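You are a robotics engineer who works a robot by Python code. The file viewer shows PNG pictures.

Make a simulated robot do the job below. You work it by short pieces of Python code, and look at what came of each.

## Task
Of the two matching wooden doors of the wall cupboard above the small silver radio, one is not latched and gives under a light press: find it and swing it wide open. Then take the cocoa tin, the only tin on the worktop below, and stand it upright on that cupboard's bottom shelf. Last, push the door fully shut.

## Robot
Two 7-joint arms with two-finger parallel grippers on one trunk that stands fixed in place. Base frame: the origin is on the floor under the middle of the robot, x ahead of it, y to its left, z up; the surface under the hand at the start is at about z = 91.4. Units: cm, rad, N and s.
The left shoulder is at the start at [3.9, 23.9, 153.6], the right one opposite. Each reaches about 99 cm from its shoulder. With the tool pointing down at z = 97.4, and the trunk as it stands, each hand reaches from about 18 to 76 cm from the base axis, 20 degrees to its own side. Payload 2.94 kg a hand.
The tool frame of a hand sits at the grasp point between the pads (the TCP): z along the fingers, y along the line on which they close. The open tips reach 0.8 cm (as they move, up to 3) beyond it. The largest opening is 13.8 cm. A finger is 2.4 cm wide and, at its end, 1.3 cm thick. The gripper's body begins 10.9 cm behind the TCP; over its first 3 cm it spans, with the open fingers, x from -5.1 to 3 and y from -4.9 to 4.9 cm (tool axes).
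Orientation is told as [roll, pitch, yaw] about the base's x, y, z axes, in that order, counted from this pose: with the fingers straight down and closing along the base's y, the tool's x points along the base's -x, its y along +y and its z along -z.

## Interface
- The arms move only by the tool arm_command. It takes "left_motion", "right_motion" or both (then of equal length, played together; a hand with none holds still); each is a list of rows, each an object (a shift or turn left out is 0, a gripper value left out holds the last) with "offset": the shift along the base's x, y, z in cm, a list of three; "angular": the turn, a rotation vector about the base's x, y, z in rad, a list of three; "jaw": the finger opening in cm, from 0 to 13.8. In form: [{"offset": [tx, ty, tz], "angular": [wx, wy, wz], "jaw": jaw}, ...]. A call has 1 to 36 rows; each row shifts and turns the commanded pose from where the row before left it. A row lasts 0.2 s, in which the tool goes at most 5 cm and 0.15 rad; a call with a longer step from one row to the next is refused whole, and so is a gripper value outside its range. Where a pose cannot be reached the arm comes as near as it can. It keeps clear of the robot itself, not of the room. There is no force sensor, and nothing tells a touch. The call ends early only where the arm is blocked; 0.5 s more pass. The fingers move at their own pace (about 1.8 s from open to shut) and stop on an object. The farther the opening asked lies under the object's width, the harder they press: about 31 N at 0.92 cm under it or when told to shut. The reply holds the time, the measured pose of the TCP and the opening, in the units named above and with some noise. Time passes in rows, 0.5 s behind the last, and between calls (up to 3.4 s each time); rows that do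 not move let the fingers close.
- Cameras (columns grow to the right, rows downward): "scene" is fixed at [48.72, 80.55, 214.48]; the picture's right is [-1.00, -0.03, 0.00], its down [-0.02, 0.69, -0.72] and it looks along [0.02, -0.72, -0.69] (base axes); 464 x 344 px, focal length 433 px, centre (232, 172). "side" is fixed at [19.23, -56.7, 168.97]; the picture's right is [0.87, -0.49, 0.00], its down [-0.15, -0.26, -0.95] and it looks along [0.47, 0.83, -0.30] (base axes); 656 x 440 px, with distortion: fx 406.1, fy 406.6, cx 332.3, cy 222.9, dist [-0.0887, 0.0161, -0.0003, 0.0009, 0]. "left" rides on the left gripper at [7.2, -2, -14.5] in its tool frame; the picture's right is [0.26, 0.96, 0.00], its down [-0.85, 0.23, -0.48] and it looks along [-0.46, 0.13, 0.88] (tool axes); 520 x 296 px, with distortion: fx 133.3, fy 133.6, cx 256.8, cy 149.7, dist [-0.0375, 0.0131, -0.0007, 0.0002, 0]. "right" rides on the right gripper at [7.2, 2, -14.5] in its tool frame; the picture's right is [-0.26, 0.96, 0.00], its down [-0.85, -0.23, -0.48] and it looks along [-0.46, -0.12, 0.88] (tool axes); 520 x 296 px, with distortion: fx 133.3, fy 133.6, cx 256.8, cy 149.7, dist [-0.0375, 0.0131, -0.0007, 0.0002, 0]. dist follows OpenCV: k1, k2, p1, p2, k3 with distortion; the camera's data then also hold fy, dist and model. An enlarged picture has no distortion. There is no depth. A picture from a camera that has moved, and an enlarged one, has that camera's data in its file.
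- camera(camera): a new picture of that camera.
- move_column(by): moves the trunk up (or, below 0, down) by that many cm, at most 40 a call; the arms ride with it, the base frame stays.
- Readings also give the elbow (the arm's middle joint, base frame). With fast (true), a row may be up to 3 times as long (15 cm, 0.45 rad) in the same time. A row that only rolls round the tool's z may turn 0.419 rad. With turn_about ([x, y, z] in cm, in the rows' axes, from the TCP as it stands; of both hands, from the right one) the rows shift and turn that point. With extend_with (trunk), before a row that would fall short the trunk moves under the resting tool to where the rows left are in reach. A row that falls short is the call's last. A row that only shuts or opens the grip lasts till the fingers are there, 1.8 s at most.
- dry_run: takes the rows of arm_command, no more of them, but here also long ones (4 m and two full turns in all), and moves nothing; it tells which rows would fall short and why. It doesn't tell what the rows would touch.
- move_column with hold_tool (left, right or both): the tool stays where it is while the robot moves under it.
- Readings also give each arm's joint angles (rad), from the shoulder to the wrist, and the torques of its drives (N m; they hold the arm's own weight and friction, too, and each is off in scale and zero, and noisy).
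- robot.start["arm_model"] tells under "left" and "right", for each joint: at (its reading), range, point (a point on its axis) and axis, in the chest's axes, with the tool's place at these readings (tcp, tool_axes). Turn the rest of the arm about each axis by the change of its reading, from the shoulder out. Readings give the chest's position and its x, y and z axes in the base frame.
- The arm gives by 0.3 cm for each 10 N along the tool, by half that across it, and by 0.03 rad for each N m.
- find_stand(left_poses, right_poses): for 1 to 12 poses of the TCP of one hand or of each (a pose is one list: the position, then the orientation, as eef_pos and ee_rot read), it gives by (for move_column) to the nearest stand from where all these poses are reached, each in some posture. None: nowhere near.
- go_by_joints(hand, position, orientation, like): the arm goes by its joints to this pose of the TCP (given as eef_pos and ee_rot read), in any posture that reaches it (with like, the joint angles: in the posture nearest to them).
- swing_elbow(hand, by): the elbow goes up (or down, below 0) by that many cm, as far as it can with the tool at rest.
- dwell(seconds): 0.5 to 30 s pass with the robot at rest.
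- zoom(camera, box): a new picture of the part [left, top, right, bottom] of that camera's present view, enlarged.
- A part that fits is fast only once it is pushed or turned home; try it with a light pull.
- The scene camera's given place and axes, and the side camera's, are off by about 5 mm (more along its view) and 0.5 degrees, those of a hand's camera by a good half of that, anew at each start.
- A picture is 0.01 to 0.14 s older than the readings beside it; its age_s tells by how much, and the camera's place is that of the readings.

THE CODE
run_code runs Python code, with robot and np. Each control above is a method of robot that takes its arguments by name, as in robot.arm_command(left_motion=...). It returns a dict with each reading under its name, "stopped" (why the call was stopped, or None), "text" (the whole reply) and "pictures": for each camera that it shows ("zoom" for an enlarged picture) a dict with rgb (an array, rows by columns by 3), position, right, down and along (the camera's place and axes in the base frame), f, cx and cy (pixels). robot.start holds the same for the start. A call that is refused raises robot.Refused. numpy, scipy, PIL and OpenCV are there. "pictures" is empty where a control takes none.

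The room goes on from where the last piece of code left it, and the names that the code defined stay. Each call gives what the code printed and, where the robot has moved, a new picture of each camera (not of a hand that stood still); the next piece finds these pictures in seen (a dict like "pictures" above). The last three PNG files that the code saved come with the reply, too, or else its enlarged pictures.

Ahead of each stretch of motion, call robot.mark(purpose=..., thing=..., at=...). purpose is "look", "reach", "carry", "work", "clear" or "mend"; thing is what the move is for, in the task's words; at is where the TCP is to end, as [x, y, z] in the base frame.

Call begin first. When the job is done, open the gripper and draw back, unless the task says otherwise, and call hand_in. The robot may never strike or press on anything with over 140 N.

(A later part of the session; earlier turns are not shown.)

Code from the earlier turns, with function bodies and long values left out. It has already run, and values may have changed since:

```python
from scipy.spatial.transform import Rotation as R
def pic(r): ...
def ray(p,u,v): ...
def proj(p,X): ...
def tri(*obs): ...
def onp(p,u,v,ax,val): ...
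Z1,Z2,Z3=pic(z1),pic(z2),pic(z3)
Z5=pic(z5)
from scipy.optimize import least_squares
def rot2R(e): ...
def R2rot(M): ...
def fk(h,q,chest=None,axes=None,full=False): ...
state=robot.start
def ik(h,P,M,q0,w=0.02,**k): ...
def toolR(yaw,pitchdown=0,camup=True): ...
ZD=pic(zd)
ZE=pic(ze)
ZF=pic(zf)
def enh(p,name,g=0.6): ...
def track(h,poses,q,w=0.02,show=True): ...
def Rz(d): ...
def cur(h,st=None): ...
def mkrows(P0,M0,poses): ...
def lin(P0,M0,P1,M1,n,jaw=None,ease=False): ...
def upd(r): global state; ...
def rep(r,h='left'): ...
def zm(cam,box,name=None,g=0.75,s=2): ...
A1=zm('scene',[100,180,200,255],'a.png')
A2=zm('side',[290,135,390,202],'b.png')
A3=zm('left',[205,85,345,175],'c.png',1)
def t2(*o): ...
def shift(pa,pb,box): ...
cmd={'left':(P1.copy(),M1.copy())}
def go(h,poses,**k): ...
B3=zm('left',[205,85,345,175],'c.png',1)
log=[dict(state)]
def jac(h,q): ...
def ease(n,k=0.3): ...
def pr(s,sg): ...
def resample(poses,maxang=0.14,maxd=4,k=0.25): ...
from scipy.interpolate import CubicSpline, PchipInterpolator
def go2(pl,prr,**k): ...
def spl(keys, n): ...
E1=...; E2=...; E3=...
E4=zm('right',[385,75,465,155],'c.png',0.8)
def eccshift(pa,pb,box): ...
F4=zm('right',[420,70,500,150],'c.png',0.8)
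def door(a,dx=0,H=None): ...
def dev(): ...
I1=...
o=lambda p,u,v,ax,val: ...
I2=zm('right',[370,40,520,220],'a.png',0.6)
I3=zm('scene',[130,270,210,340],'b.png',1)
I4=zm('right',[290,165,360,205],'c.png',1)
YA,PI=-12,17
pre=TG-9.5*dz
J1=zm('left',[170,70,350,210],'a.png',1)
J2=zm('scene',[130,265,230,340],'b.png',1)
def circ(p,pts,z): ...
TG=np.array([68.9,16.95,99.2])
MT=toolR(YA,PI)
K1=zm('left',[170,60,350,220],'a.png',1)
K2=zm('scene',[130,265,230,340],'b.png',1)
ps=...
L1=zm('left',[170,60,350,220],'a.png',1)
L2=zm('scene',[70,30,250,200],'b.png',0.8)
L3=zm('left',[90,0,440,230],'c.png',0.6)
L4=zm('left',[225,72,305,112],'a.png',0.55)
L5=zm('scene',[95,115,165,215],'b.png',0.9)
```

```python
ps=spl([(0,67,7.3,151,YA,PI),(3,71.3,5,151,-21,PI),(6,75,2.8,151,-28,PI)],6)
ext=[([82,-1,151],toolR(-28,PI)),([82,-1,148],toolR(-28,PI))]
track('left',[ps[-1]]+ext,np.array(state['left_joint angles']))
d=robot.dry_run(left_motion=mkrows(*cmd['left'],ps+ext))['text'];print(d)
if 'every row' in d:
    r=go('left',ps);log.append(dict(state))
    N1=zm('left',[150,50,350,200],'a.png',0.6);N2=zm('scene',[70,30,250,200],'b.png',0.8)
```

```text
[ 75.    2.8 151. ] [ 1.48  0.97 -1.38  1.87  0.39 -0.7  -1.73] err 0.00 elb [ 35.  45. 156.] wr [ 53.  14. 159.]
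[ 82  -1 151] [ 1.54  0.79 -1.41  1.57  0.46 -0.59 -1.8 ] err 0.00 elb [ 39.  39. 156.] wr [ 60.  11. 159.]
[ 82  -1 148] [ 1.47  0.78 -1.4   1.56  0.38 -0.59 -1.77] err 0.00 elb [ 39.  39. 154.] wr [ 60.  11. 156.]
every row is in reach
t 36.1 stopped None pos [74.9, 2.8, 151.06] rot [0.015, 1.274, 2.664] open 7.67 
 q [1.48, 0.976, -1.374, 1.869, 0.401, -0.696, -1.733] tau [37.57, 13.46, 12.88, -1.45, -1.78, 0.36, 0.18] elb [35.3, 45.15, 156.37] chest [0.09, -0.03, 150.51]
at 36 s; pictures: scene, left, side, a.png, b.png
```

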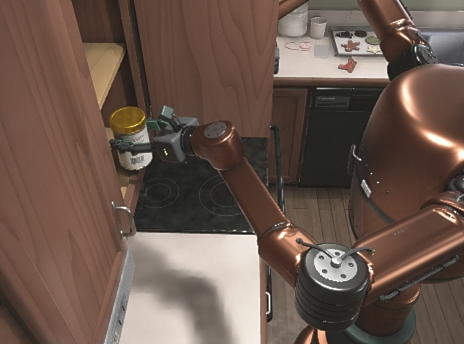

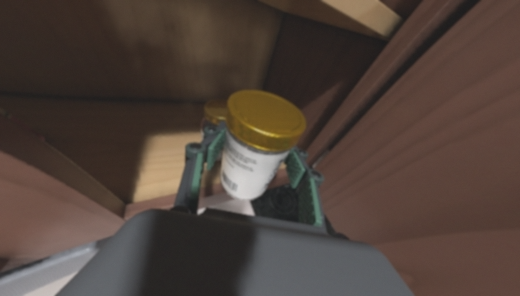

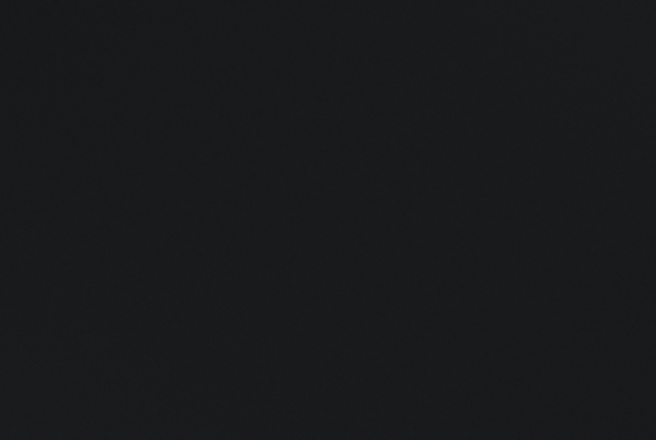

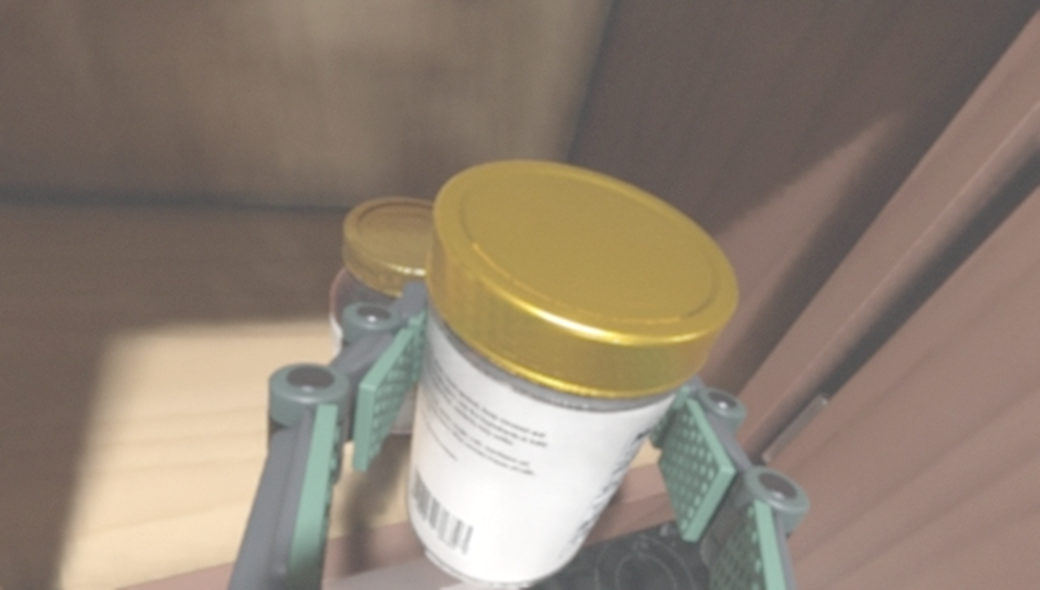

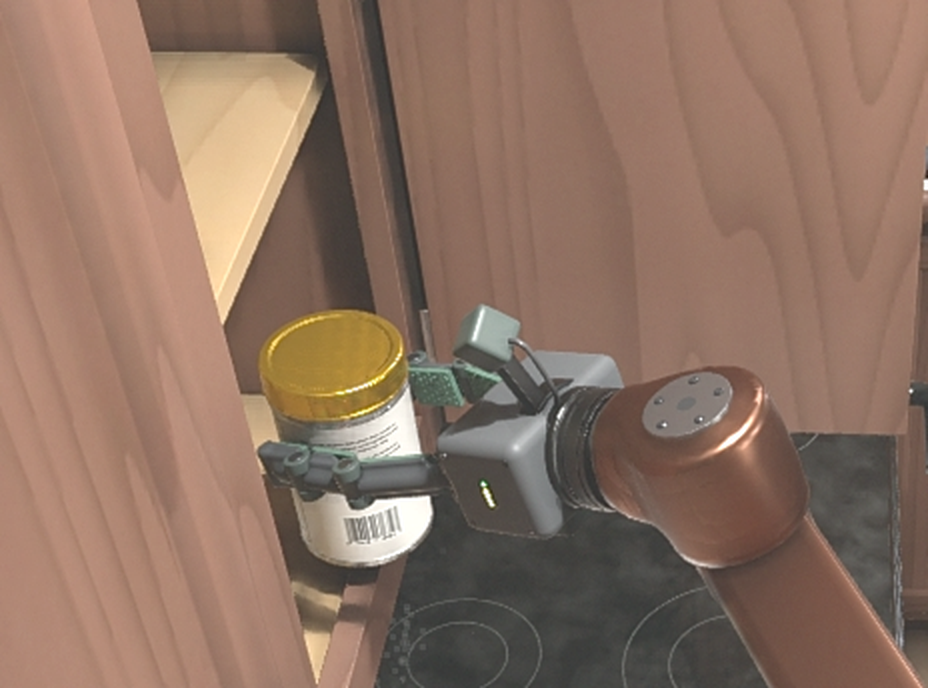

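```python
N3=zm('left',[185,90,265,150],'a.png',0.7);N4=zm('left',[90,80,330,230],'b.png',0.7)
print('cam',N1['position'])
print('jar base front',o(N1,400,434,2,140.2),o(N1,400,434,2,141))
print('lid left',t2((L4,266,265),(N1,343,232)),'lid back',t2((L4,380,227),(N1,400,198)))
for z in [148,149,150,151,152]:
    def c2(z):
        X=np.array([o(L4,u,v,2,z)[:2] for u,v in [(267,258),(280,239),(310,228),(350,225),(400,232),(450,248),(500,270),(540,293)]])
        Y=np.array([o(N1,u,v,2,z)[:2] for u,v in [(343,228),(350,211),(372,200),(400,197),(430,201),(352,250),(380,265),(415,272)]])
        W=np.r_[X,Y];s=least_squares(lambda c:np.linalg.norm(W-c[:2],axis=1)-c[2],[85,3,3]);return s.x.round(2),np.abs(s.fun).mean().round(2)
    print(z,c2(z))
print('jar body left',[o(N1,330,305,2,z) for z in (146,147,148)])
print('hinge knuckle top',o(N1,823,398,0,73.7))
```

```text
cam [ 65.54  10.11 162.15]
jar base front [ 81.88   5.27 140.2 ] [ 81.29   5.44 141.  ]
lid left (array([ 84.06,   7.5 , 150.61]), [0.0, 0.0]) lid back (array([ 86.56,   5.04, 150.7 ]), [0.24, 0.24])
148 (array([88.81,  3.  ,  4.05]), np.float64(0.49))
149 (array([86.96,  3.73,  3.51]), np.float64(0.29))
150 (array([85.13,  4.42,  2.99]), np.float64(0.09))
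151 (array([83.32,  5.09,  2.5 ]), np.float64(0.15))
152 (array([81.56,  5.74,  2.06]), np.float64(0.35))
jar body left [array([ 85.43,   7.94, 146.  ]), array([ 84.2 ,   8.08, 147.  ]), array([ 82.97,   8.21, 148.  ])]
hinge knuckle top [ 73.7  -11.62 148.78]
at 36 s; pictures: a.png, b.png
```

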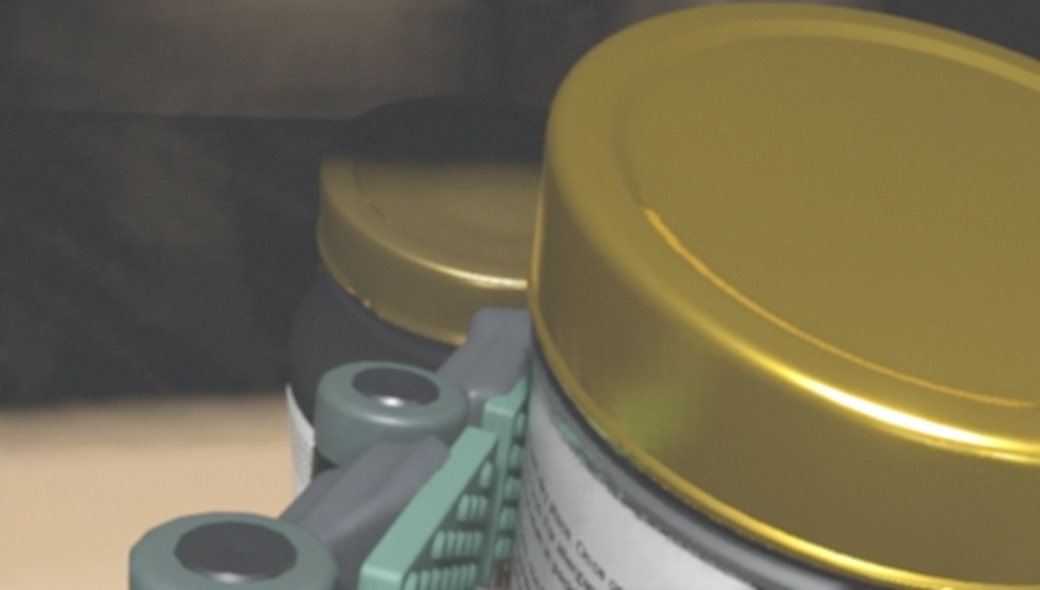

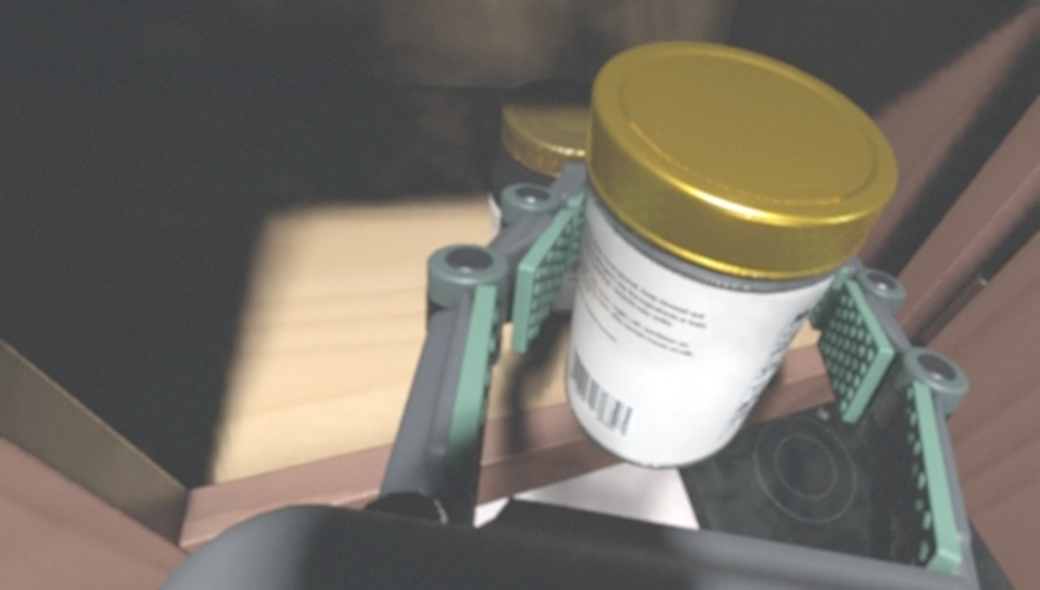

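```python
N5=zm('left',[95,170,175,240],'a.png',0.6);N6=zm('left',[280,110,370,200],'b.png',0.7);N7=zm('scene',[100,100,190,200],'c.png',0.9)
```

```text
at 36 s; pictures: a.png, b.png, c.png
```

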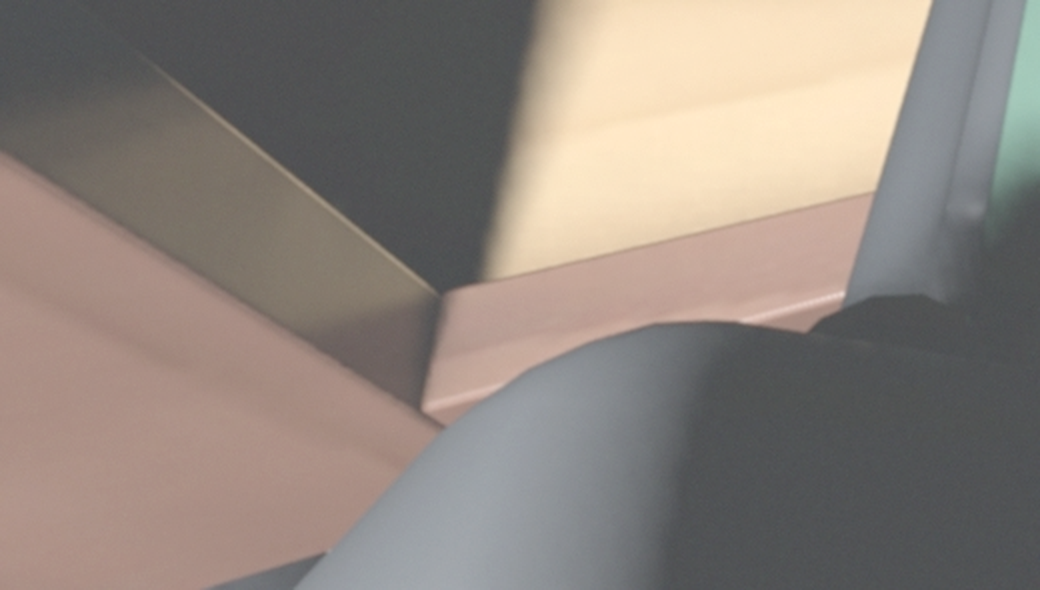

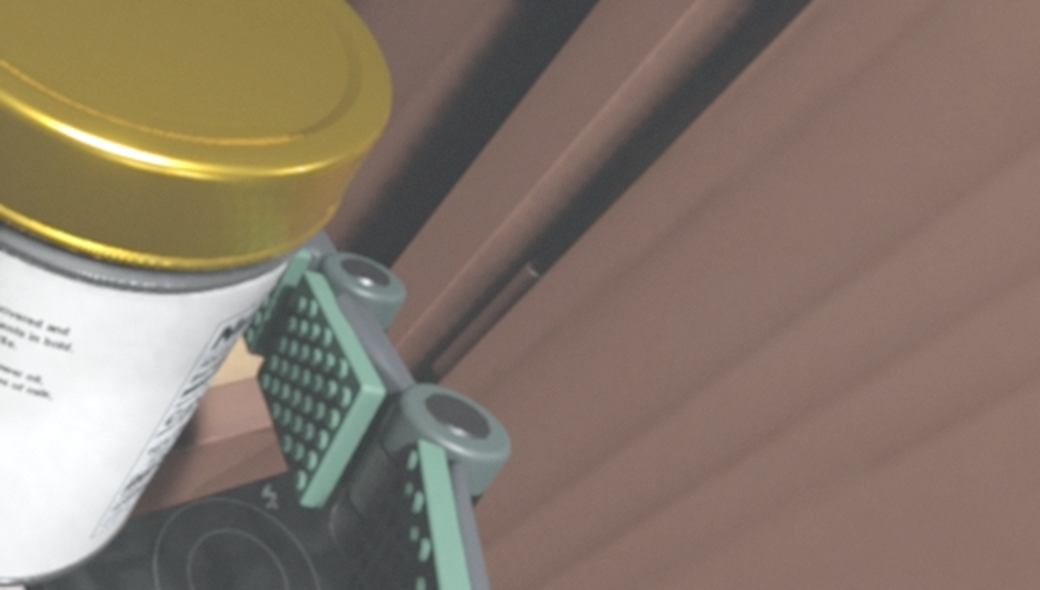

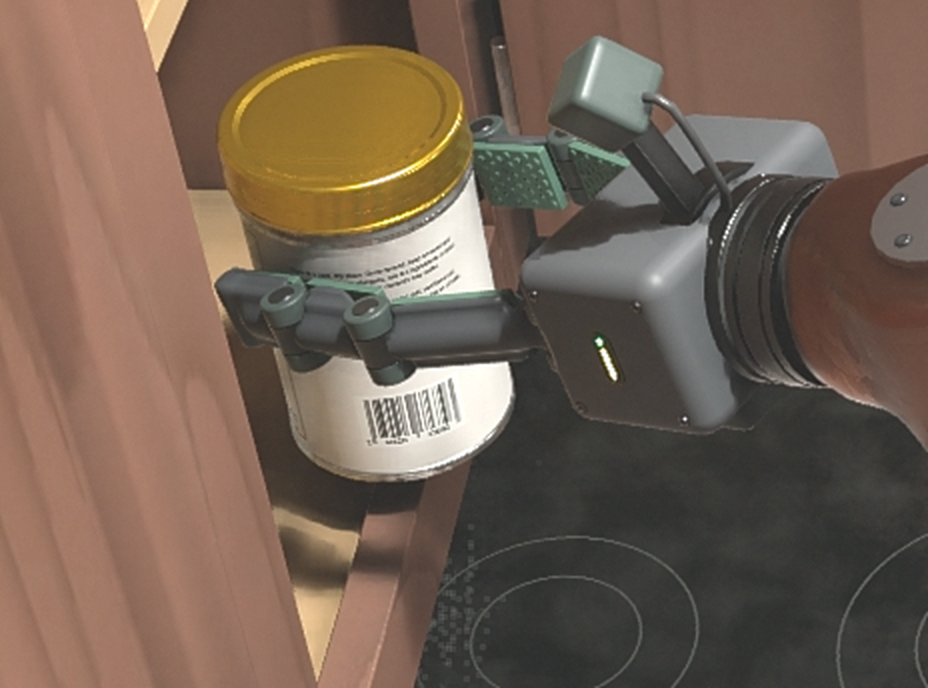

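```python
def camR(p): return np.stack([p['right'],p['down'],p['along']],1).astype(float)
# tool pose per shot, from the hand camera's nominal pose
def mount(h):
    Rs=[];
    p=robot.start['pictures'][h];M=rot2R(robot.start[h+'_ee_rot']);return np.array([7.2,-2 if h=='left' else 2,-14.5]),M.T@camR(p)
def toolpose(p,h):
    t,Rm=mount(h);M=camR(p)@Rm.T;return np.array(p['position'])-M@t,M
cams={'scene':[A1,E1,J2,K2,L2,L5,N2,N7,I1,I3,ZD],'side':[A2,E2,Z3,ZE,Z5],'left':[A3,B3,J1,K1,L1,L3,L4,N1,N3,N4,N5,N6,ZF],'right':[E3,E4,F4,I2,I4]}
which={id(p):c for c,l in cams.items() for p in l}
shots={'A':[A3],'B':[B3],'J':[J1],'K':[K1],'L':[L1,L3,L4],'N':[N1,N3,N4,N5,N6],'S':[ZF],'E':[E3,E4],'F':[F4],'I':[I2,I4]}
shot={id(p):s for s,l in shots.items() for p in l}
TP={s:toolpose(l[0],which[id(l[0])]) for s,l in shots.items()}
print({s:v[0].round(2) for s,v in TP.items()})
W={'rLt':[(A1,122,198),(A2,769,104),(A3,447,68),(B3,457,107),(E3,127,185)],
'rLb':[(A1,219,558),(A2,764,691),(A3,356,415),(E3,291,515)],
'rRt':[(E1,159,153),(A2,1147,177),(A3,845,184),(B3,1010,267),(E3,553,63)],
'rRb':[(E1,236,513),(A2,1129,825),(A3,692,495)],
'hinge':[(E4,488,152),(F4,622,224),(N6,532,270),(N7,499,41)],
'railLf':[(L1,236,322),(N5,424,408)],'railLb':[(L1,243,300),(N5,441,294)],
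'lid':[(Z3,660,260),(J2,364,274),(J1,523,124),(I4,488,336)],
'panelL':[(ZE,872,448),(A1,206,653),(ZF,218,234)],
'frameL':[(ZE,402,492),(ZF,696,260)]}
# finger knuckle tops: (shot, side(+1 = robot's left), kind) -> obs
F=[('A',1,'d22',[(A1,714,440),(A2,142,329),(A3,270,327)]),('A',-1,'d22',[(A1,745,248),(A2,266,369),(A3,547,397)]),
('A',1,'p22',[(A3,222,443)]),('A',-1,'p22',[(A2,61,390),(A3,597,531)]),
('E',1,'d22',[(E1,602,371),(E2,310,441),(E3,454,383)]),('E',-1,'d22',[(E1,631,216),(E2,466,489),(E3,728,315)]),
('E',1,'p22',[(E1,784,377),(E2,94,461),(E3,404,510)]),('E',-1,'p22',[(E1,805,216),(E2,249,515),(E3,777,423)]),
('N',1,'d77',[(N7,282,297),(N3,395,386)]),('N',-1,'d77',[(N7,485,125),(N6,364,272)]),
('N',1,'p77',[(N7,366,309),(N3,237,552)]),('N',-1,'p77',[(N6,456,416)]),
('K',1,'d77',[(K2,355,479),(K1,342,259)]),('K',1,'p77',[(K2,468,491),(K1,286,317)]),('K',-1,'p77',[(K2,577,187),(K1,722,420)]),
('L',1,'d77',[(L5,657,302),(L1,342,258)]),('L',1,'p77',[(L5,767,295),(L1,286,317)]),('L',-1,'p77',[(L5,876,83),(L1,722,420)])]
cn=list(cams);sn=list(shots);wn=list(W);fn=['d22','p22','d77','p77']
def unpack(x):
    i=0;C={c:x[6*k:6*k+6] for k,c in enumerate(cn)};i=24
    Sx={s:x[i+6*k:i+6*k+6] for k,s in enumerate(sn)};i+=6*len(sn)
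    Wx={w:x[i+3*k:i+3*k+3] for k,w in enumerate(wn)};i+=3*len(wn)
    Fx={f:x[i+3*k:i+3*k+3] for k,f in enumerate(fn)};return C,Sx,Wx,Fx
def cal(p,C,Sx,c=None):
    c=c or which[id(p)];Rc=camR(p);pos=np.array(p['position'])+Rc@C[c][:3];Rc=Rc@R.from_rotvec(C[c][3:]).as_matrix()
    if id(p) in shot:
        s=shot[id(p)];d=R.from_rotvec(Sx[s][3:]).as_matrix();pos=TP[s][0]+Sx[s][:3]+d@(pos-TP[s][0]);Rc=d@Rc
    return {**p,'position':pos,'right':Rc[:,0],'down':Rc[:,1],'along':Rc[:,2]}
def res(x):
    C,Sx,Wx,Fx=unpack(x);out=[];cache={}
    def g(p):
        if id(p) not in cache: cache[id(p)]=cal(p,C,Sx)
        return cache[id(p)]
    for w,ob in W.items():
        for p,u,v in ob: out+=list((proj(g(p),Wx[w])[0]-[u/2,v/2])/1.5)
    for s,sg,k,ob in F:
        X=TP[s][0]+Sx[s][:3]+R.from_rotvec(Sx[s][3:]).as_matrix()@TP[s][1]@(Fx[k]*[1,-sg,1])
        for p,u,v in ob: out+=list((proj(g(p),X)[0]-[u/2,v/2])/1.5)
    for c in cn: k=1 if c in('scene','side') else .6;out+=list(C[c][:3]/(0.5*k))+list(C[c][3:]/(0.0087*k))
    for s in sn: out+=list(Sx[s][:3]/0.1)+list(Sx[s][3:]/0.004)
    out+=[(Wx['railLf'][2]-Wx['railLb'][2])/0.05,(Wx['railLf'][1]-Wx['railLb'][1])/0.05,(Wx['railLf'][0]-Wx['frameL'][0])/0.3]
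    out+=[(Fx[k][0]-Fx['d22'][0])/0.03 for k in fn[1:]]
    return np.array(out)
x0=np.r_[np.zeros(24+6*len(sn)),np.concatenate([t2(*W[w])[0] for w in wn]),1.6,2.5,-1.1,1.6,2.5,-5,1.6,5.2,-1.5,1.6,5.2,-5.4]
sol=least_squares(res,x0,loss='soft_l1',x_scale='jac');CC,SS,WW,FF=unpack(sol.x)
print('rms',np.sqrt(np.mean(sol.fun**2)),'max',np.abs(sol.fun).max())
for d_ in (CC,WW,FF): print({k:v.round(3).tolist() for k,v in d_.items()})
cp=lambda p:cal(p,CC,SS)
oc=lambda p,u,v,ax,val:onp(cp(p),u/2,v/2,ax,val)
xf=WW['railLf'][0]
print('right rail corner',oc(I1,427,422,2,WW['railLf'][2]),oc(I1,405,422,2,WW['railLf'][2]),'right stile edges',oc(N6,598,0,0,xf+1.9),oc(N6,402,255,0,xf+1.9),oc(N6,700,0,0,xf))
for z in [139.5,140,140.5,141,141.5]: print(z,'back',oc(L1,205,88,2,z),oc(L1,400,125,2,z),oc(N1,5,202,2,z),oc(N1,330,211,2,z),'side',oc(I1,275,403,2,z),oc(L1,680,270,2,z),'jar base',oc(N1,400,434,2,z))
print('back corner', t2((cp(L3),665,76),(cp(N1),612,0)) , [oc(L3,665,76,1,y) for y in(-12.5,-13)],[oc(N1,570,160,1,y) for y in(-12.5,-13)])
print('upper shelf',oc(L3,840,115,0,77.2),oc(L3,870,77,0,77.2),[oc(I1,338,122,2,z) for z in (165,165.5)])
def jarfit(c):
    X=np.array([oc(L4,u,v,2,c[3])[:2] for u,v in [(267,258),(280,239),(310,228),(350,225),(400,232),(450,248),(500,270),(540,293)]]+[oc(N3,u,v,2,c[3])[:2] for u,v in [(321,172),(335,135),(375,107),(440,96),(510,102),(345,213),(420,265),(510,287)]])
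    return np.linalg.norm(X-c[:2],axis=1)-c[2]
s=least_squares(jarfit,[84.5,4.5,3,150.3],diff_step=1e-3);print('jar lid',s.x.round(2),np.abs(s.fun).mean())
o_,d_=ray(cp(N3),289/2,370/2);n_=np.array([-d_[1],d_[0]]);n_/=np.linalg.norm(n_);print('body radius',abs((s.x[:2]-o_[:2])@n_))
```

```text
{'A': array([ 61.39,  29.26, 152.01]), 'B': array([ 69.44,  28.89, 151.95]), 'J': array([ 60.  ,  18.57, 102.29]), 'K': array([68.93, 16.68, 99.45]), 'L': array([ 66.83,   7.34, 151.03]), 'N': array([ 74.94,   2.74, 151.04]), 'S': array([ 43.84,  26.13, 164.52]), 'E': array([ 63.57,  16.9 , 151.57]), 'F': array([ 69.45,  17.1 , 151.66]), 'I': array([ 44.37, -13.2 , 151.6 ])}
rms 0.42121501894439467 max 2.0560225573131183
{'scene': [-0.083, -0.038, -0.354, 0.002, -0.005, 0.003], 'side': [0.178, 0.449, 0.263, -0.003, 0.0, 0.0], 'left': [0.18, -0.01, -0.035, -0.003, -0.002, -0.001], 'right': [-0.158, 0.314, -0.131, 0.001, -0.003, -0.002]}
{'rLt': [72.4, 29.031, 156.894], 'rLb': [72.511, 29.194, 145.615], 'rRt': [72.403, 16.902, 156.868], 'rRb': [72.51, 16.942, 145.605], 'hinge': [73.703, -11.986, 148.704], 'railLf': [74.598, 18.503, 141.143], 'railLb': [76.325, 18.523, 141.151], 'lid': [69.477, 16.949, 104.125], 'panelL': [72.538, 30.964, 144.475], 'frameL': [74.735, 61.626, 136.626]}
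{'d22': [1.251, 2.515, -0.765], 'p22': [1.247, 2.619, -4.769], 'd77': [1.251, 5.255, -0.995], 'p77': [1.248, 5.349, -4.993]}
right rail corner [ 74.7  -10.29 141.14] [ 76.43 -10.25 141.14] right stile edges [ 76.5  -10.78 155.41] [ 76.5  -10.89 146.44] [ 74.6  -10.71 156.62]
139.5 back [104.46  27.95 139.5 ] [104.53  10.58 139.5 ] [104.66  24.03 139.5 ] [104.7    5.39 139.5 ] side [ 88.14 -14.46 139.5 ] [ 86.58 -14.55 139.5 ] jar base [ 82.32   5.   139.5 ]
140 back [103.38  27.59 140.  ] [103.46  10.61 140.  ] [103.8   23.72 140.  ] [103.84   5.5  140.  ] side [ 87.88 -13.83 140.  ] [ 85.9  -13.98 140.  ] jar base [ 81.95   5.11 140.  ]
140.5 back [102.31  27.23 140.5 ] [102.38  10.63 140.5 ] [102.93  23.41 140.5 ] [102.98   5.6  140.5 ] side [ 87.62 -13.2  140.5 ] [ 85.22 -13.4  140.5 ] jar base [ 81.58   5.22 140.5 ]
141 back [101.23  26.87 141.  ] [101.3   10.65 141.  ] [102.07  23.11 141.  ] [102.12   5.7  141.  ] side [ 87.36 -12.56 141.  ] [ 84.53 -12.82 141.  ] jar base [ 81.21   5.32 141.  ]
141.5 back [100.16  26.51 141.5 ] [100.22  10.67 141.5 ] [101.21  22.8  141.5 ] [101.25   5.8  141.5 ] side [ 87.1  -11.93 141.5 ] [ 83.85 -12.25 141.5 ] jar base [ 80.84   5.43 141.5 ]
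back corner (array([ 70.13,   5.55, 162.09]), [1.48, 1.48]) [array([101.76, -12.5 , 163.81]), array([102.72, -13.  , 163.84])] [array([101.75, -12.5 , 146.34]), array([102.55, -13.  , 145.98])]
upper shelf [ 77.2  -10.93 164.07] [ 77.2  -10.95 165.73] [array([ 78.13, -13.52, 165.  ]), array([ 77.84, -12.58, 165.5 ])]
jar lid [ 84.8    4.42   2.82 150.14] 0.0401343673614436
body radius 3.410459201747129
at 36 s; pictures: none, as the robot has not moved
```

```python
JC=np.array([84.8,4.42]);cpi=np.cos(np.radians(PI))
def outline(op):
    h=op/2;pts=[]
    for a in np.linspace(-1,2.7,12): pts.append((a*cpi+0.3*(a>2),h+1.45 if a<2.3 else h+1.25))
    for a0,l in [(-1.0,h+1.43),(-5.0,h+1.52)]:
        for t in np.linspace(0,np.pi,13): pts.append((a0*cpi+(0.8+0.3)*np.cos(t),l+0.8*np.sin(t)))
    for a in np.linspace(-5,-1,8): pts.append((a*cpi,h+1.8))
    for s in np.linspace(0,1,12): pts.append(((-5-6*s)*cpi,(h+2.0)*(1-s)+3.9*s))
    for a in np.linspace(-9.5,-20,20): pts.append((a,4.9))
    pts=np.array(pts);return np.r_[pts,pts*[1,-1]]
def rectd(X,x0,x1,y0,y1):
    dx=np.maximum(x0-X[:,0],X[:,0]-x1);dy=np.maximum(y0-X[:,1],X[:,1]-y1)
    return np.where((dx>0)&(dy>0),np.hypot(dx,dy),np.maximum(dx,dy))
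def clear(x,y,yaw,op,sweep=0):
    a=np.array([np.cos(np.radians(yaw)),np.sin(np.radians(yaw))]);n=np.array([-a[1],a[0]]);O=outline(op)
    X=np.concatenate([np.array([x,y])+np.outer(O[:,0]-b,a)+np.outer(O[:,1],n) for b in np.arange(0,sweep+0.01,0.5)])
    T=np.array([[x,y]])+0.5*a
    return dict(jar=(np.linalg.norm(X-JC,axis=1)-3.4).min(),stR=rectd(X,40,76.4,-14,-10.6).min(),stL=rectd(X,74.6,76.4,18.5,27).min(),wall=X[:,1].min()+13,
      tjar=np.linalg.norm(T-JC)-7.4,trail=T[0,0]-4-76.4,twall=T[0,1]-4+13,tst=rectd(T,74.6,76.4,18.5,27)[0]-4)
from scipy.optimize import minimize
for sw in (0,8):
  for x0 in ([80.5,-4.5,-20],[81,-5,-5],[82,-6,-30],[81,14,20],[85,17,30],[88,18,25]):
    s=minimize(lambda v:-min(clear(*v,8.7,sw).values()),x0,method='Nelder-Mead',options=dict(maxiter=600,initial_simplex=np.array(x0)+np.r_[np.zeros((1,3)),np.diag([1,1,6])]))
    print(sw,s.x.round(2),{k:round(float(v),2) for k,v in clear(*s.x,8.7,sw).items()})
```

```text
0 [ 80.56  -4.67 -14.7 ] {'jar': 0.64, 'stR': 0.64, 'stL': 15.49, 'wall': 2.15, 'tjar': 2.56, 'trail': 0.64, 'twall': 4.2, 'tst': 19.76}
0 [ 80.56  -4.67 -14.67] {'jar': 0.64, 'stR': 0.64, 'stL': 15.49, 'wall': 2.15, 'tjar': 2.56, 'trail': 0.64, 'twall': 4.2, 'tst': 19.76}
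0 [ 82.17  -6.   -28.77] {'jar': 0.71, 'stR': 0.71, 'stL': 12.93, 'wall': 0.71, 'tjar': 3.48, 'trail': 2.21, 'twall': 2.76, 'tst': 21.51}
0 [82.19 14.82 33.11] {'jar': 0.24, 'stR': 10.4, 'stL': 0.24, 'wall': 12.8, 'tjar': 3.5, 'trail': 2.21, 'twall': 24.1, 'tst': 3.08}
0 [87.28 17.77 32.27] {'jar': 1.67, 'stR': 13.55, 'stL': 1.67, 'wall': 15.95, 'tjar': 6.52, 'trail': 7.3, 'twall': 27.04, 'tst': 7.31}
0 [88.12 17.95 30.88] {'jar': 1.61, 'stR': 14.08, 'stL': 1.61, 'wall': 16.48, 'tjar': 6.89, 'trail': 8.15, 'twall': 27.21, 'tst': 8.15}
8 [ 80.41  -4.41 -15.83] {'jar': 0.49, 'stR': 0.49, 'stL': 13.79, 'wall': 2.4, 'tjar': 2.38, 'trail': 0.49, 'twall': 4.45, 'tst': 19.48}
8 [ 80.41  -4.41 -15.59] {'jar': 0.49, 'stR': 0.49, 'stL': 13.84, 'wall': 2.4, 'tjar': 2.38, 'trail': 0.49, 'twall': 4.46, 'tst': 19.48}
8 [ 82.19  -5.92 -28.88] {'jar': 0.35, 'stR': 0.35, 'stL': 12.27, 'wall': 0.78, 'tjar': 3.4, 'trail': 2.22, 'twall': 2.84, 'tst': 21.44}
8 [80.93 13.74 32.3 ] {'jar': -0.02, 'stR': 5.24, 'stL': -0.02, 'wall': 7.64, 'tjar': 2.79, 'trail': 0.95, 'twall': 23.01, 'tst': 2.68}
8 [84.95 16.24 31.81] {'jar': -0.1, 'stR': 7.92, 'stL': -0.1, 'wall': 10.32, 'tjar': 4.7, 'trail': 4.98, 'twall': 25.51, 'tst': 5.2}
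8 [88.98 18.34 29.97] {'jar': -0.1, 'stR': 10.7, 'stL': -0.1, 'wall': 13.1, 'tjar': 7.5, 'trail': 9.01, 'twall': 27.59, 'tst': 9.01}
at 36 s; pictures: none, as the robot has not moved
```

```python
PX,PY,PA=80.7,-4.7,-16
print({k:round(float(v),2) for k,v in clear(PX,PY,PA,8.7,6).items()})
keys=[(0,75,2.8,151,-28,PI),(2,75.1,0.3,151,-24,PI),(4.5,76.2,-2.7,150.9,-18.5,PI),(7,78.8,-4.1,150.6,-16.5,PI),(9,80.5,-4.65,150.1,PA,PI),(10,PX,PY,149.6,PA,PI)]
K=np.array(keys,float);f=PchipInterpolator(K[:,0],K[:,1:])
cl=[clear(v[0],v[1],v[3],7.7) for v in f(np.linspace(0,10,41))]
print({k:round(float(min(c[k] for c in cl)),2) for k in cl[0]})
ps=spl(keys,11)
d=robot.dry_run(left_motion=mkrows(*cmd['left'],ps))['text'];print(d)
if 'every row' in d and min(min(c['jar'],c['stR']) for c in cl)>0.8:
    robot.mark(purpose='carry',thing='cocoa tin',at=[PX,PY,148.4])
    r=go('left',ps);log.append(dict(state))
    O1=zm('left',[140,70,360,220],'a.png',0.55);O2=zm('scene',[90,90,180,190],'b.png',0.7);O3=zm('left',[150,110,240,190],'c.png',0.55)
```

```text
{'jar': 0.48, 'stR': 0.28, 'stL': 14.03, 'wall': 2.11, 'tjar': 2.54, 'trail': 0.78, 'twall': 4.16, 'tst': 19.82}
{'jar': 0.93, 'stR': 0.8, 'stL': 7.98, 'wall': 2.59, 'tjar': 2.14, 'trail': -4.96, 'twall': 4.16, 'tst': 11.93}
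every row is in reach
t 38.8 stopped None pos [80.62, -4.67, 149.66] rot [-0.013, 1.272, 2.846] open 7.67 
 q [1.55, 0.644, -1.408, 1.571, 0.356, -0.937, -1.634] tau [41.2, 12.85, 12.14, -1.56, -2.17, 0.12, 0.19] elb [40.56, 33.78, 154.94] chest [0.09, -0.04, 150.51]
at 39 s; pictures: scene, left, side, a.png, b.png, c.png
```

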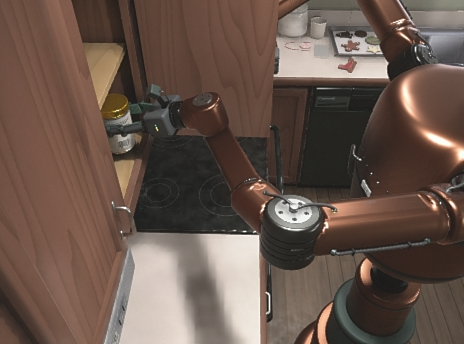

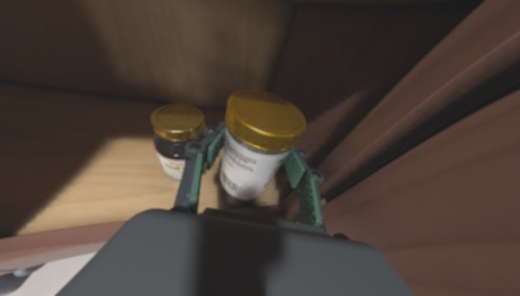

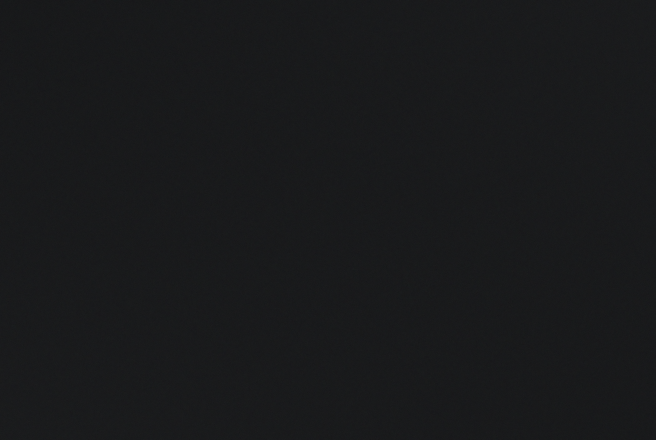

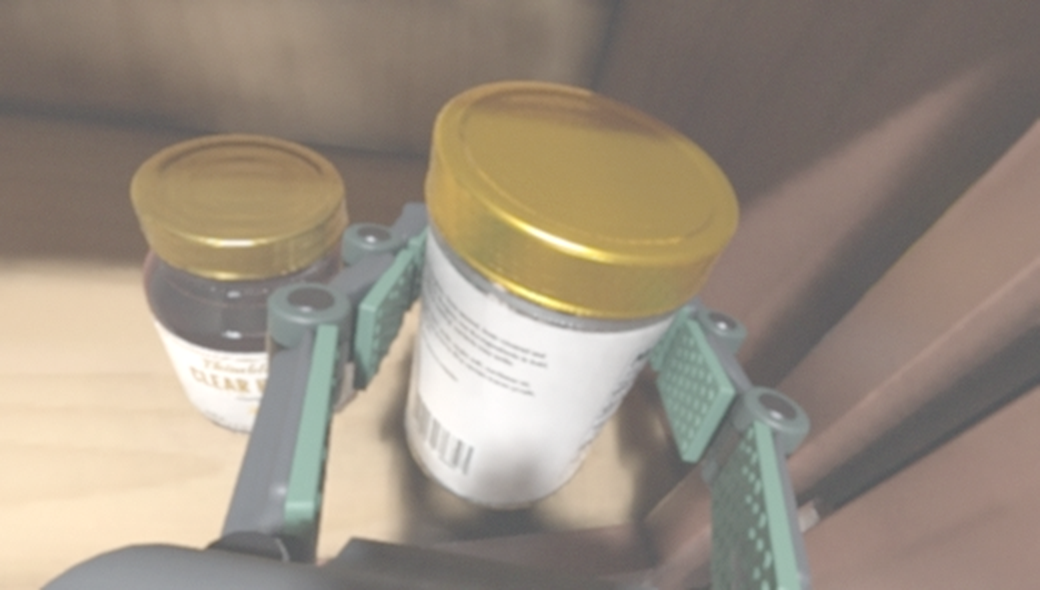

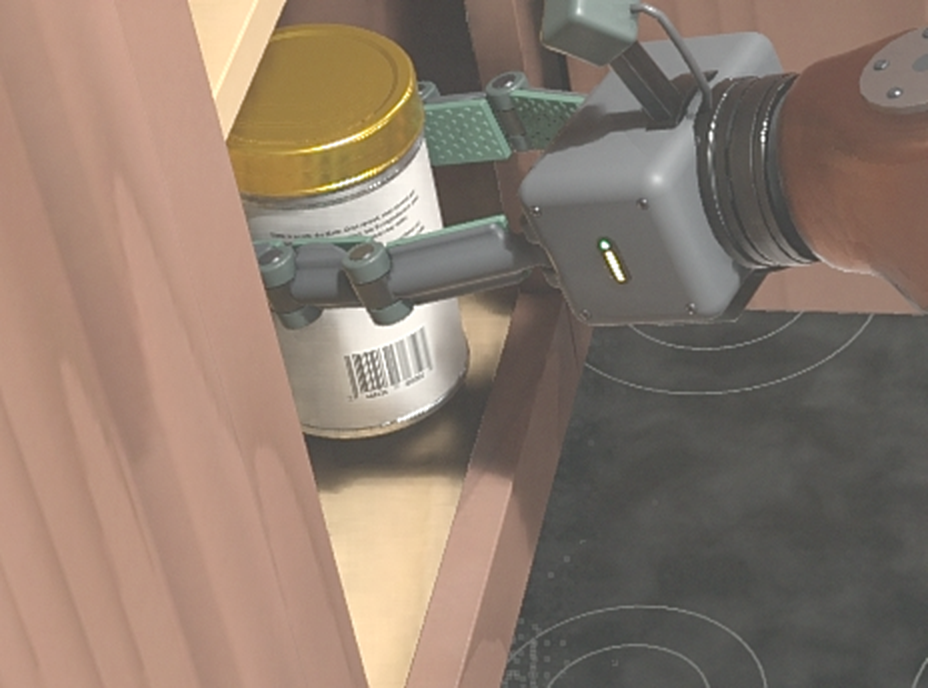

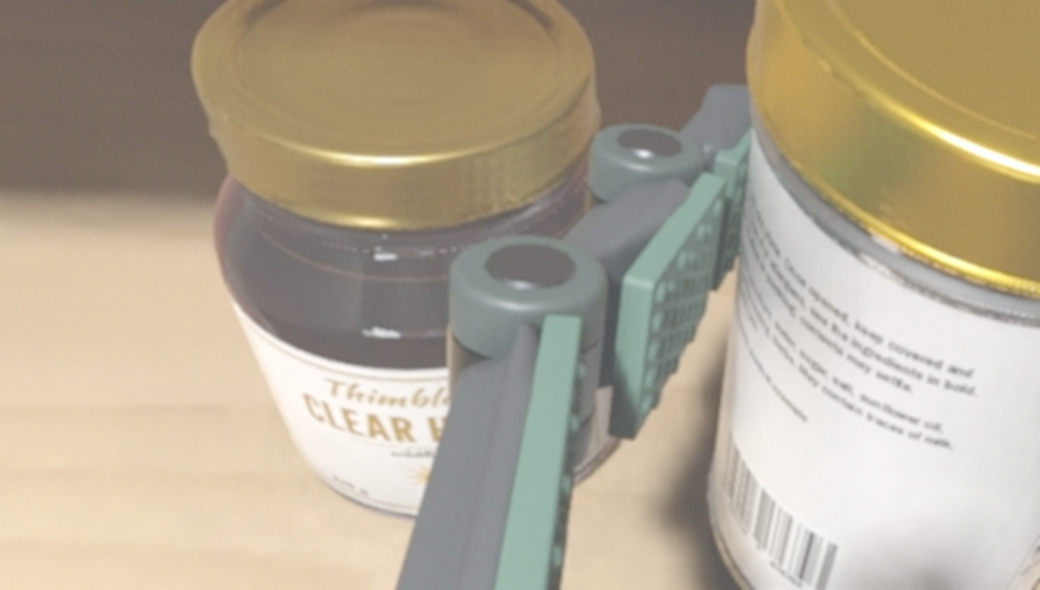

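```python
def cl_(p,c='left'): return cal(p,CC,SS,c)
O3c,O1c,O2c=cl_(O3),cl_(O1),cl_(O2,'scene')
lidO=[(132,185),(150,157),(200,138),(250,135),(305,150),(343,190),(305,230),(230,243),(165,227)]
def jarfit2(c):
    X=np.array([oc(L4,u,v,2,c[3])[:2] for u,v in [(267,258),(280,239),(310,228),(350,225),(400,232),(450,248),(500,270),(540,293)]]+[oc(N3,u,v,2,c[3])[:2] for u,v in [(321,172),(335,135),(375,107),(440,96),(510,102),(345,213),(420,265),(510,287)]]+[o(O1c,u,v,2,c[3])[:2] for u,v in lidO])
    return np.linalg.norm(X-c[:2],axis=1)-c[2]
s=least_squares(jarfit2,[84.5,4.5,3,150.3],diff_step=1e-3);print('jar lid',s.x.round(2),np.abs(s.fun).mean())
print('this view only',circ(O1c,lidO,150.1))
bp=[(312,472),(335,494),(375,510),(412,516),(578,482),(600,465),(618,442)]
for z in [139.5,140,140.5,141]: print(z,circ(O3c,bp,z))
for uv in [(214,225),(262,375),(305,462)]:
    o_,d_=ray(O3c,uv[0]/2,uv[1]/2);n_=np.array([-d_[1],d_[0]]);n_/=np.linalg.norm(n_);print('body radius',abs((s.x[:2]-o_[:2])@n_))
print('tin base',[circ(O2c,[(305,433),(345,438),(395,430),(435,408),(460,380),(468,350)],z) for z in (141.3,141.7,142.1)],'rail back',o(O2c,470,450,2,141.15),o(O2c,510,310,2,141.15))
```

```text
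jar lid [ 84.92   4.41   2.82 150.1 ] 0.04930017283774694
this view only [84.98  4.43  2.83]
139.5 [-36707.93  -4360.77  37049.15]
140 [-44700.31  -5315.19  45098.  ]
140.5 [-43909.62  -5190.79  44297.85]
141 [-48890.62  -5836.18  49319.88]
body radius 3.316023169209996
body radius 3.5490711761503566
body radius 3.4816862160910866
tin base [array([-29124.71,  30103.03,  41943.71]), array([-31963.32,  32938.72,  45955.16]), array([-27443.17,  28351.88,  39515.08])] rail back [ 76.55  -1.01 141.15] [ 76.57  -9.23 141.15]
at 39 s; pictures: none, as the robot has not moved
```

```python
def circ(p,pts,z):
    X=np.array([o(p,u,v,2,z)[:2] for u,v in pts]);A=np.c_[2*X,np.ones(len(X))];c=np.linalg.lstsq(A,(X**2).sum(1),rcond=None)[0]
    return np.r_[c[:2],np.sqrt(c[2]+c[:2]@c[:2])].round(2)
for z in [139,139.5,140,140.5,141]:
    X=np.array([o(O3c,u,v,2,z)[:2] for u,v in bp]);print(z,circ(O3c,bp,z),np.linalg.norm(X-[84.95,4.42],axis=1).round(2))
print('tin base',[circ(O2c,[(305,433),(345,438),(395,430),(435,408),(460,380),(468,350)],z) for z in (141.3,141.7,142.1)])
```

```text
139 [86.57  4.68  4.08] [3.5  3.22 2.84 2.57 2.82 3.02 3.23]
139.5 [86.2   4.59  4.  ] [3.46 3.26 2.98 2.79 3.03 3.18 3.31]
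140 [85.8   4.49  3.89] [3.45 3.34 3.15 3.03 3.26 3.36 3.42]
140.5 [85.43  4.38  3.8 ] [3.48 3.45 3.35 3.28 3.51 3.56 3.57]
141 [85.04  4.29  3.71] [3.54 3.6  3.56 3.54 3.76 3.77 3.73]
tin base [array([81.56, -5.4 ,  4.02]), array([81.38, -4.92,  3.99]), array([81.21, -4.46,  3.97])]
at 39 s; pictures: none, as the robot has not moved
```

```python
MP=toolR(PA,PI)
r=go('left',[([PX,PY+0.03,z],MP) for z in [149.1,148.7,148.4,148.15]]);log.append(dict(state))
Q1=zm('left',[140,70,360,220],'a.png',0.55);Q2=zm('scene',[90,90,180,190],'b.png',0.7)
print('fk',fk('left',state['left_joint angles'])[0].round(2),fk('left',log[-2]['left_joint angles'])[0].round(2))
print('tin barcode shift',shift(O2,Q2,[168,160,220,202]),'body',shift(O2,Q2,[260,95,330,150]),'tin in hand',shift(O1,Q1,[208,195,240,242]))
print('px per cm',proj(O2c,[80,-1,144])-proj(O2c,[80,-1,145]),proj(O2c,[69,3,152])-proj(O2c,[69,3,153]))
J=jac('left',state['left_joint angles']);dt=np.array(state['left_joint torques'])-log[-2]['left_joint torques'];print(dt.round(2),J[:,2].round(2),np.linalg.lstsq(J,dt,rcond=None)[0])
```

```text
t 39.9 stopped None pos [80.57, -4.67, 148.24] rot [-0.013, 1.272, 2.846] open 7.67 
 q [1.525, 0.637, -1.414, 1.571, 0.323, -0.935, -1.618] tau [41.41, 12.31, 10.85, -1.03, -2.09, 0.06, 0.1] elb [40.33, 33.55, 154.2] chest [0.09, -0.05, 150.51]
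fk [ 80.62  -4.67 148.13] [ 80.7   -4.65 149.76]
tin barcode shift (4.16, 15.57, 0.85) body (3.83, 18.06, 0.95) tin in hand (0.1, -0.19, 0.96)
px per cm [[ 2.54612394 10.48704938]] [[ 1.87986572 11.75121447]]
[ 0.21 -0.54 -1.29  0.53  0.08 -0.06 -0.09] [ 0.75  0.21  0.52 -0.06 -0.21  0.01  0.  ] [-1.14904106 -0.1363074  -0.67507   ]
at 40 s; pictures: scene, left, side, a.png, b.png
```

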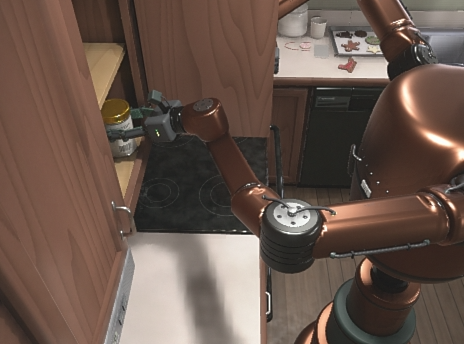

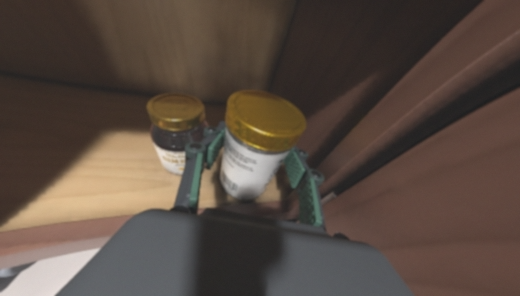

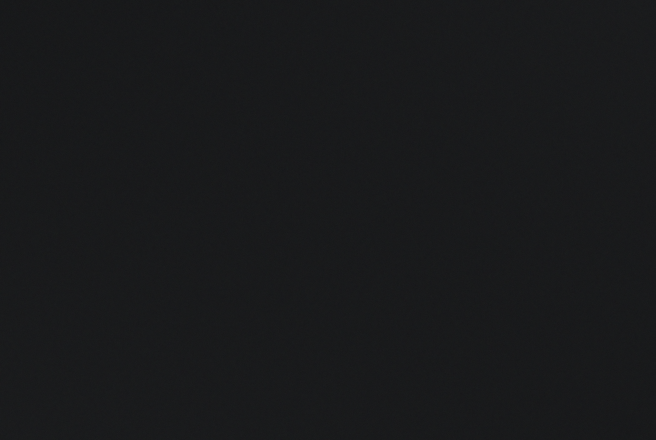

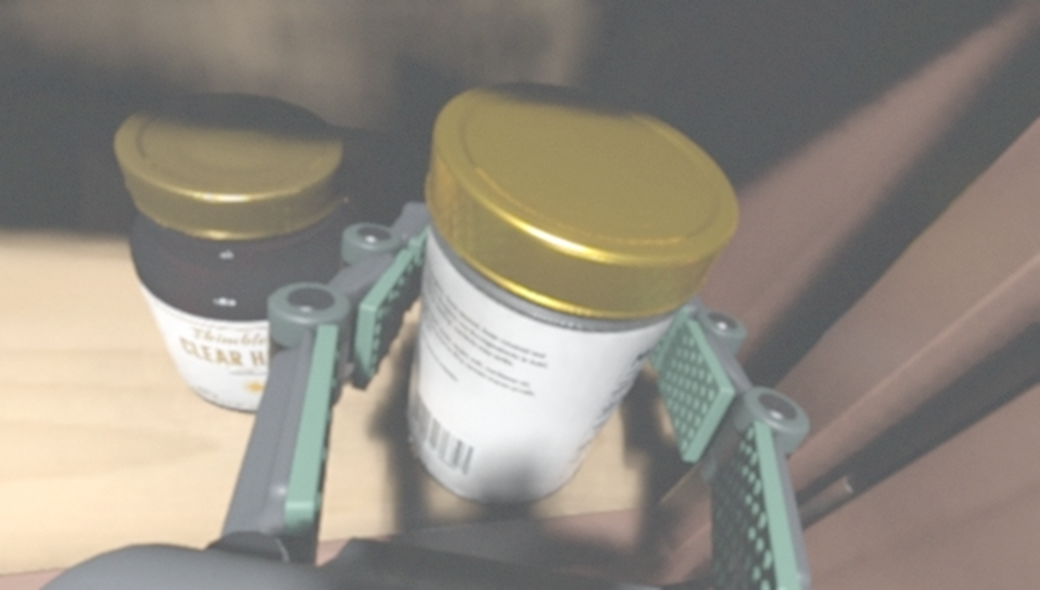

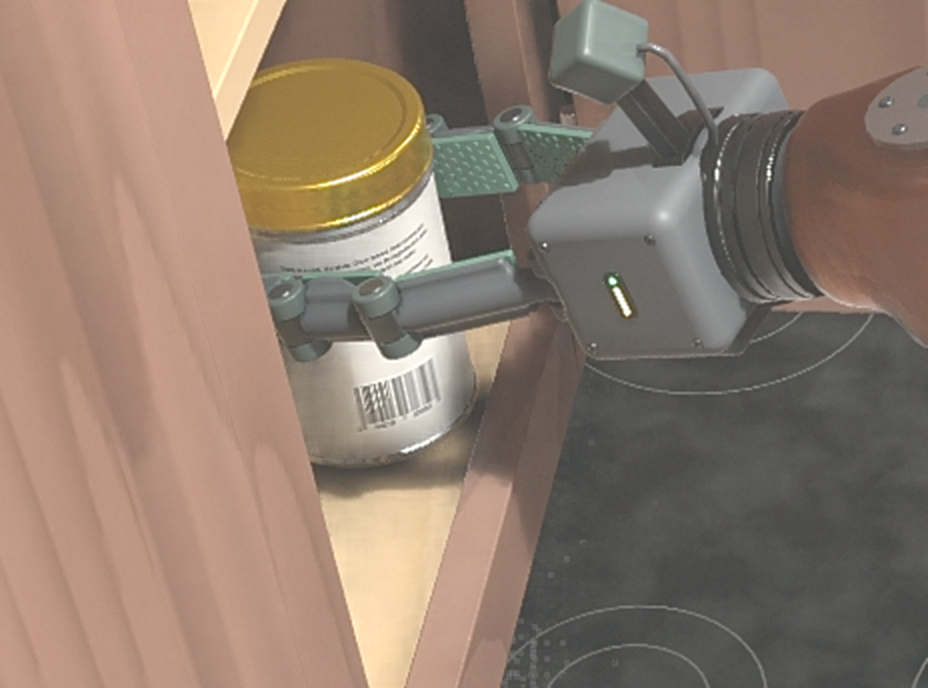

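```python
r=go('left',[([PX,PY+0.03,z],MP) for z in [147.95,147.75]]);log.append(dict(state))
R1=zm('left',[140,70,360,220],'a.png',0.55);R2=zm('scene',[90,90,180,190],'b.png',0.7)
print('fk',fk('left',state['left_joint angles'])[0].round(2))
print('tin barcode shift',shift(Q2,R2,[172,176,224,218]),'body',shift(Q2,R2,[264,113,334,168]),'tin in hand',shift(Q1,R1,[208,195,240,242]))
J=jac('left',state['left_joint angles']);dt=np.array(state['left_joint torques'])-log[-2]['left_joint torques'];print(dt.round(2),J[:,2].round(2),np.linalg.lstsq(J,dt,rcond=None)[0])
```

```text
t 40.5 stopped None pos [80.65, -4.71, 147.97] rot [-0.003, 1.275, 2.857] open 7.67 
 q [1.52, 0.637, -1.412, 1.569, 0.314, -0.932, -1.613] tau [35.27, 10.87, 9.63, 0.19, -1.22, 0.07, 0.08] elb [40.51, 33.61, 153.77] chest [0.07, -0.04, 150.52]
fk [ 80.68  -4.59 148.1 ]
tin barcode shift (-0.27, 1.91, 0.9) body (-0.0, 2.66, 0.96) tin in hand (-0.03, -0.08, 1.0)
[-6.14 -1.44 -1.22  1.22  0.87  0.01 -0.02] [ 0.75  0.21  0.52 -0.06 -0.21  0.01  0.  ] [-3.67154752  1.42649258 -5.95410374]
at 41 s; pictures: scene, side, a.png, b.png
```

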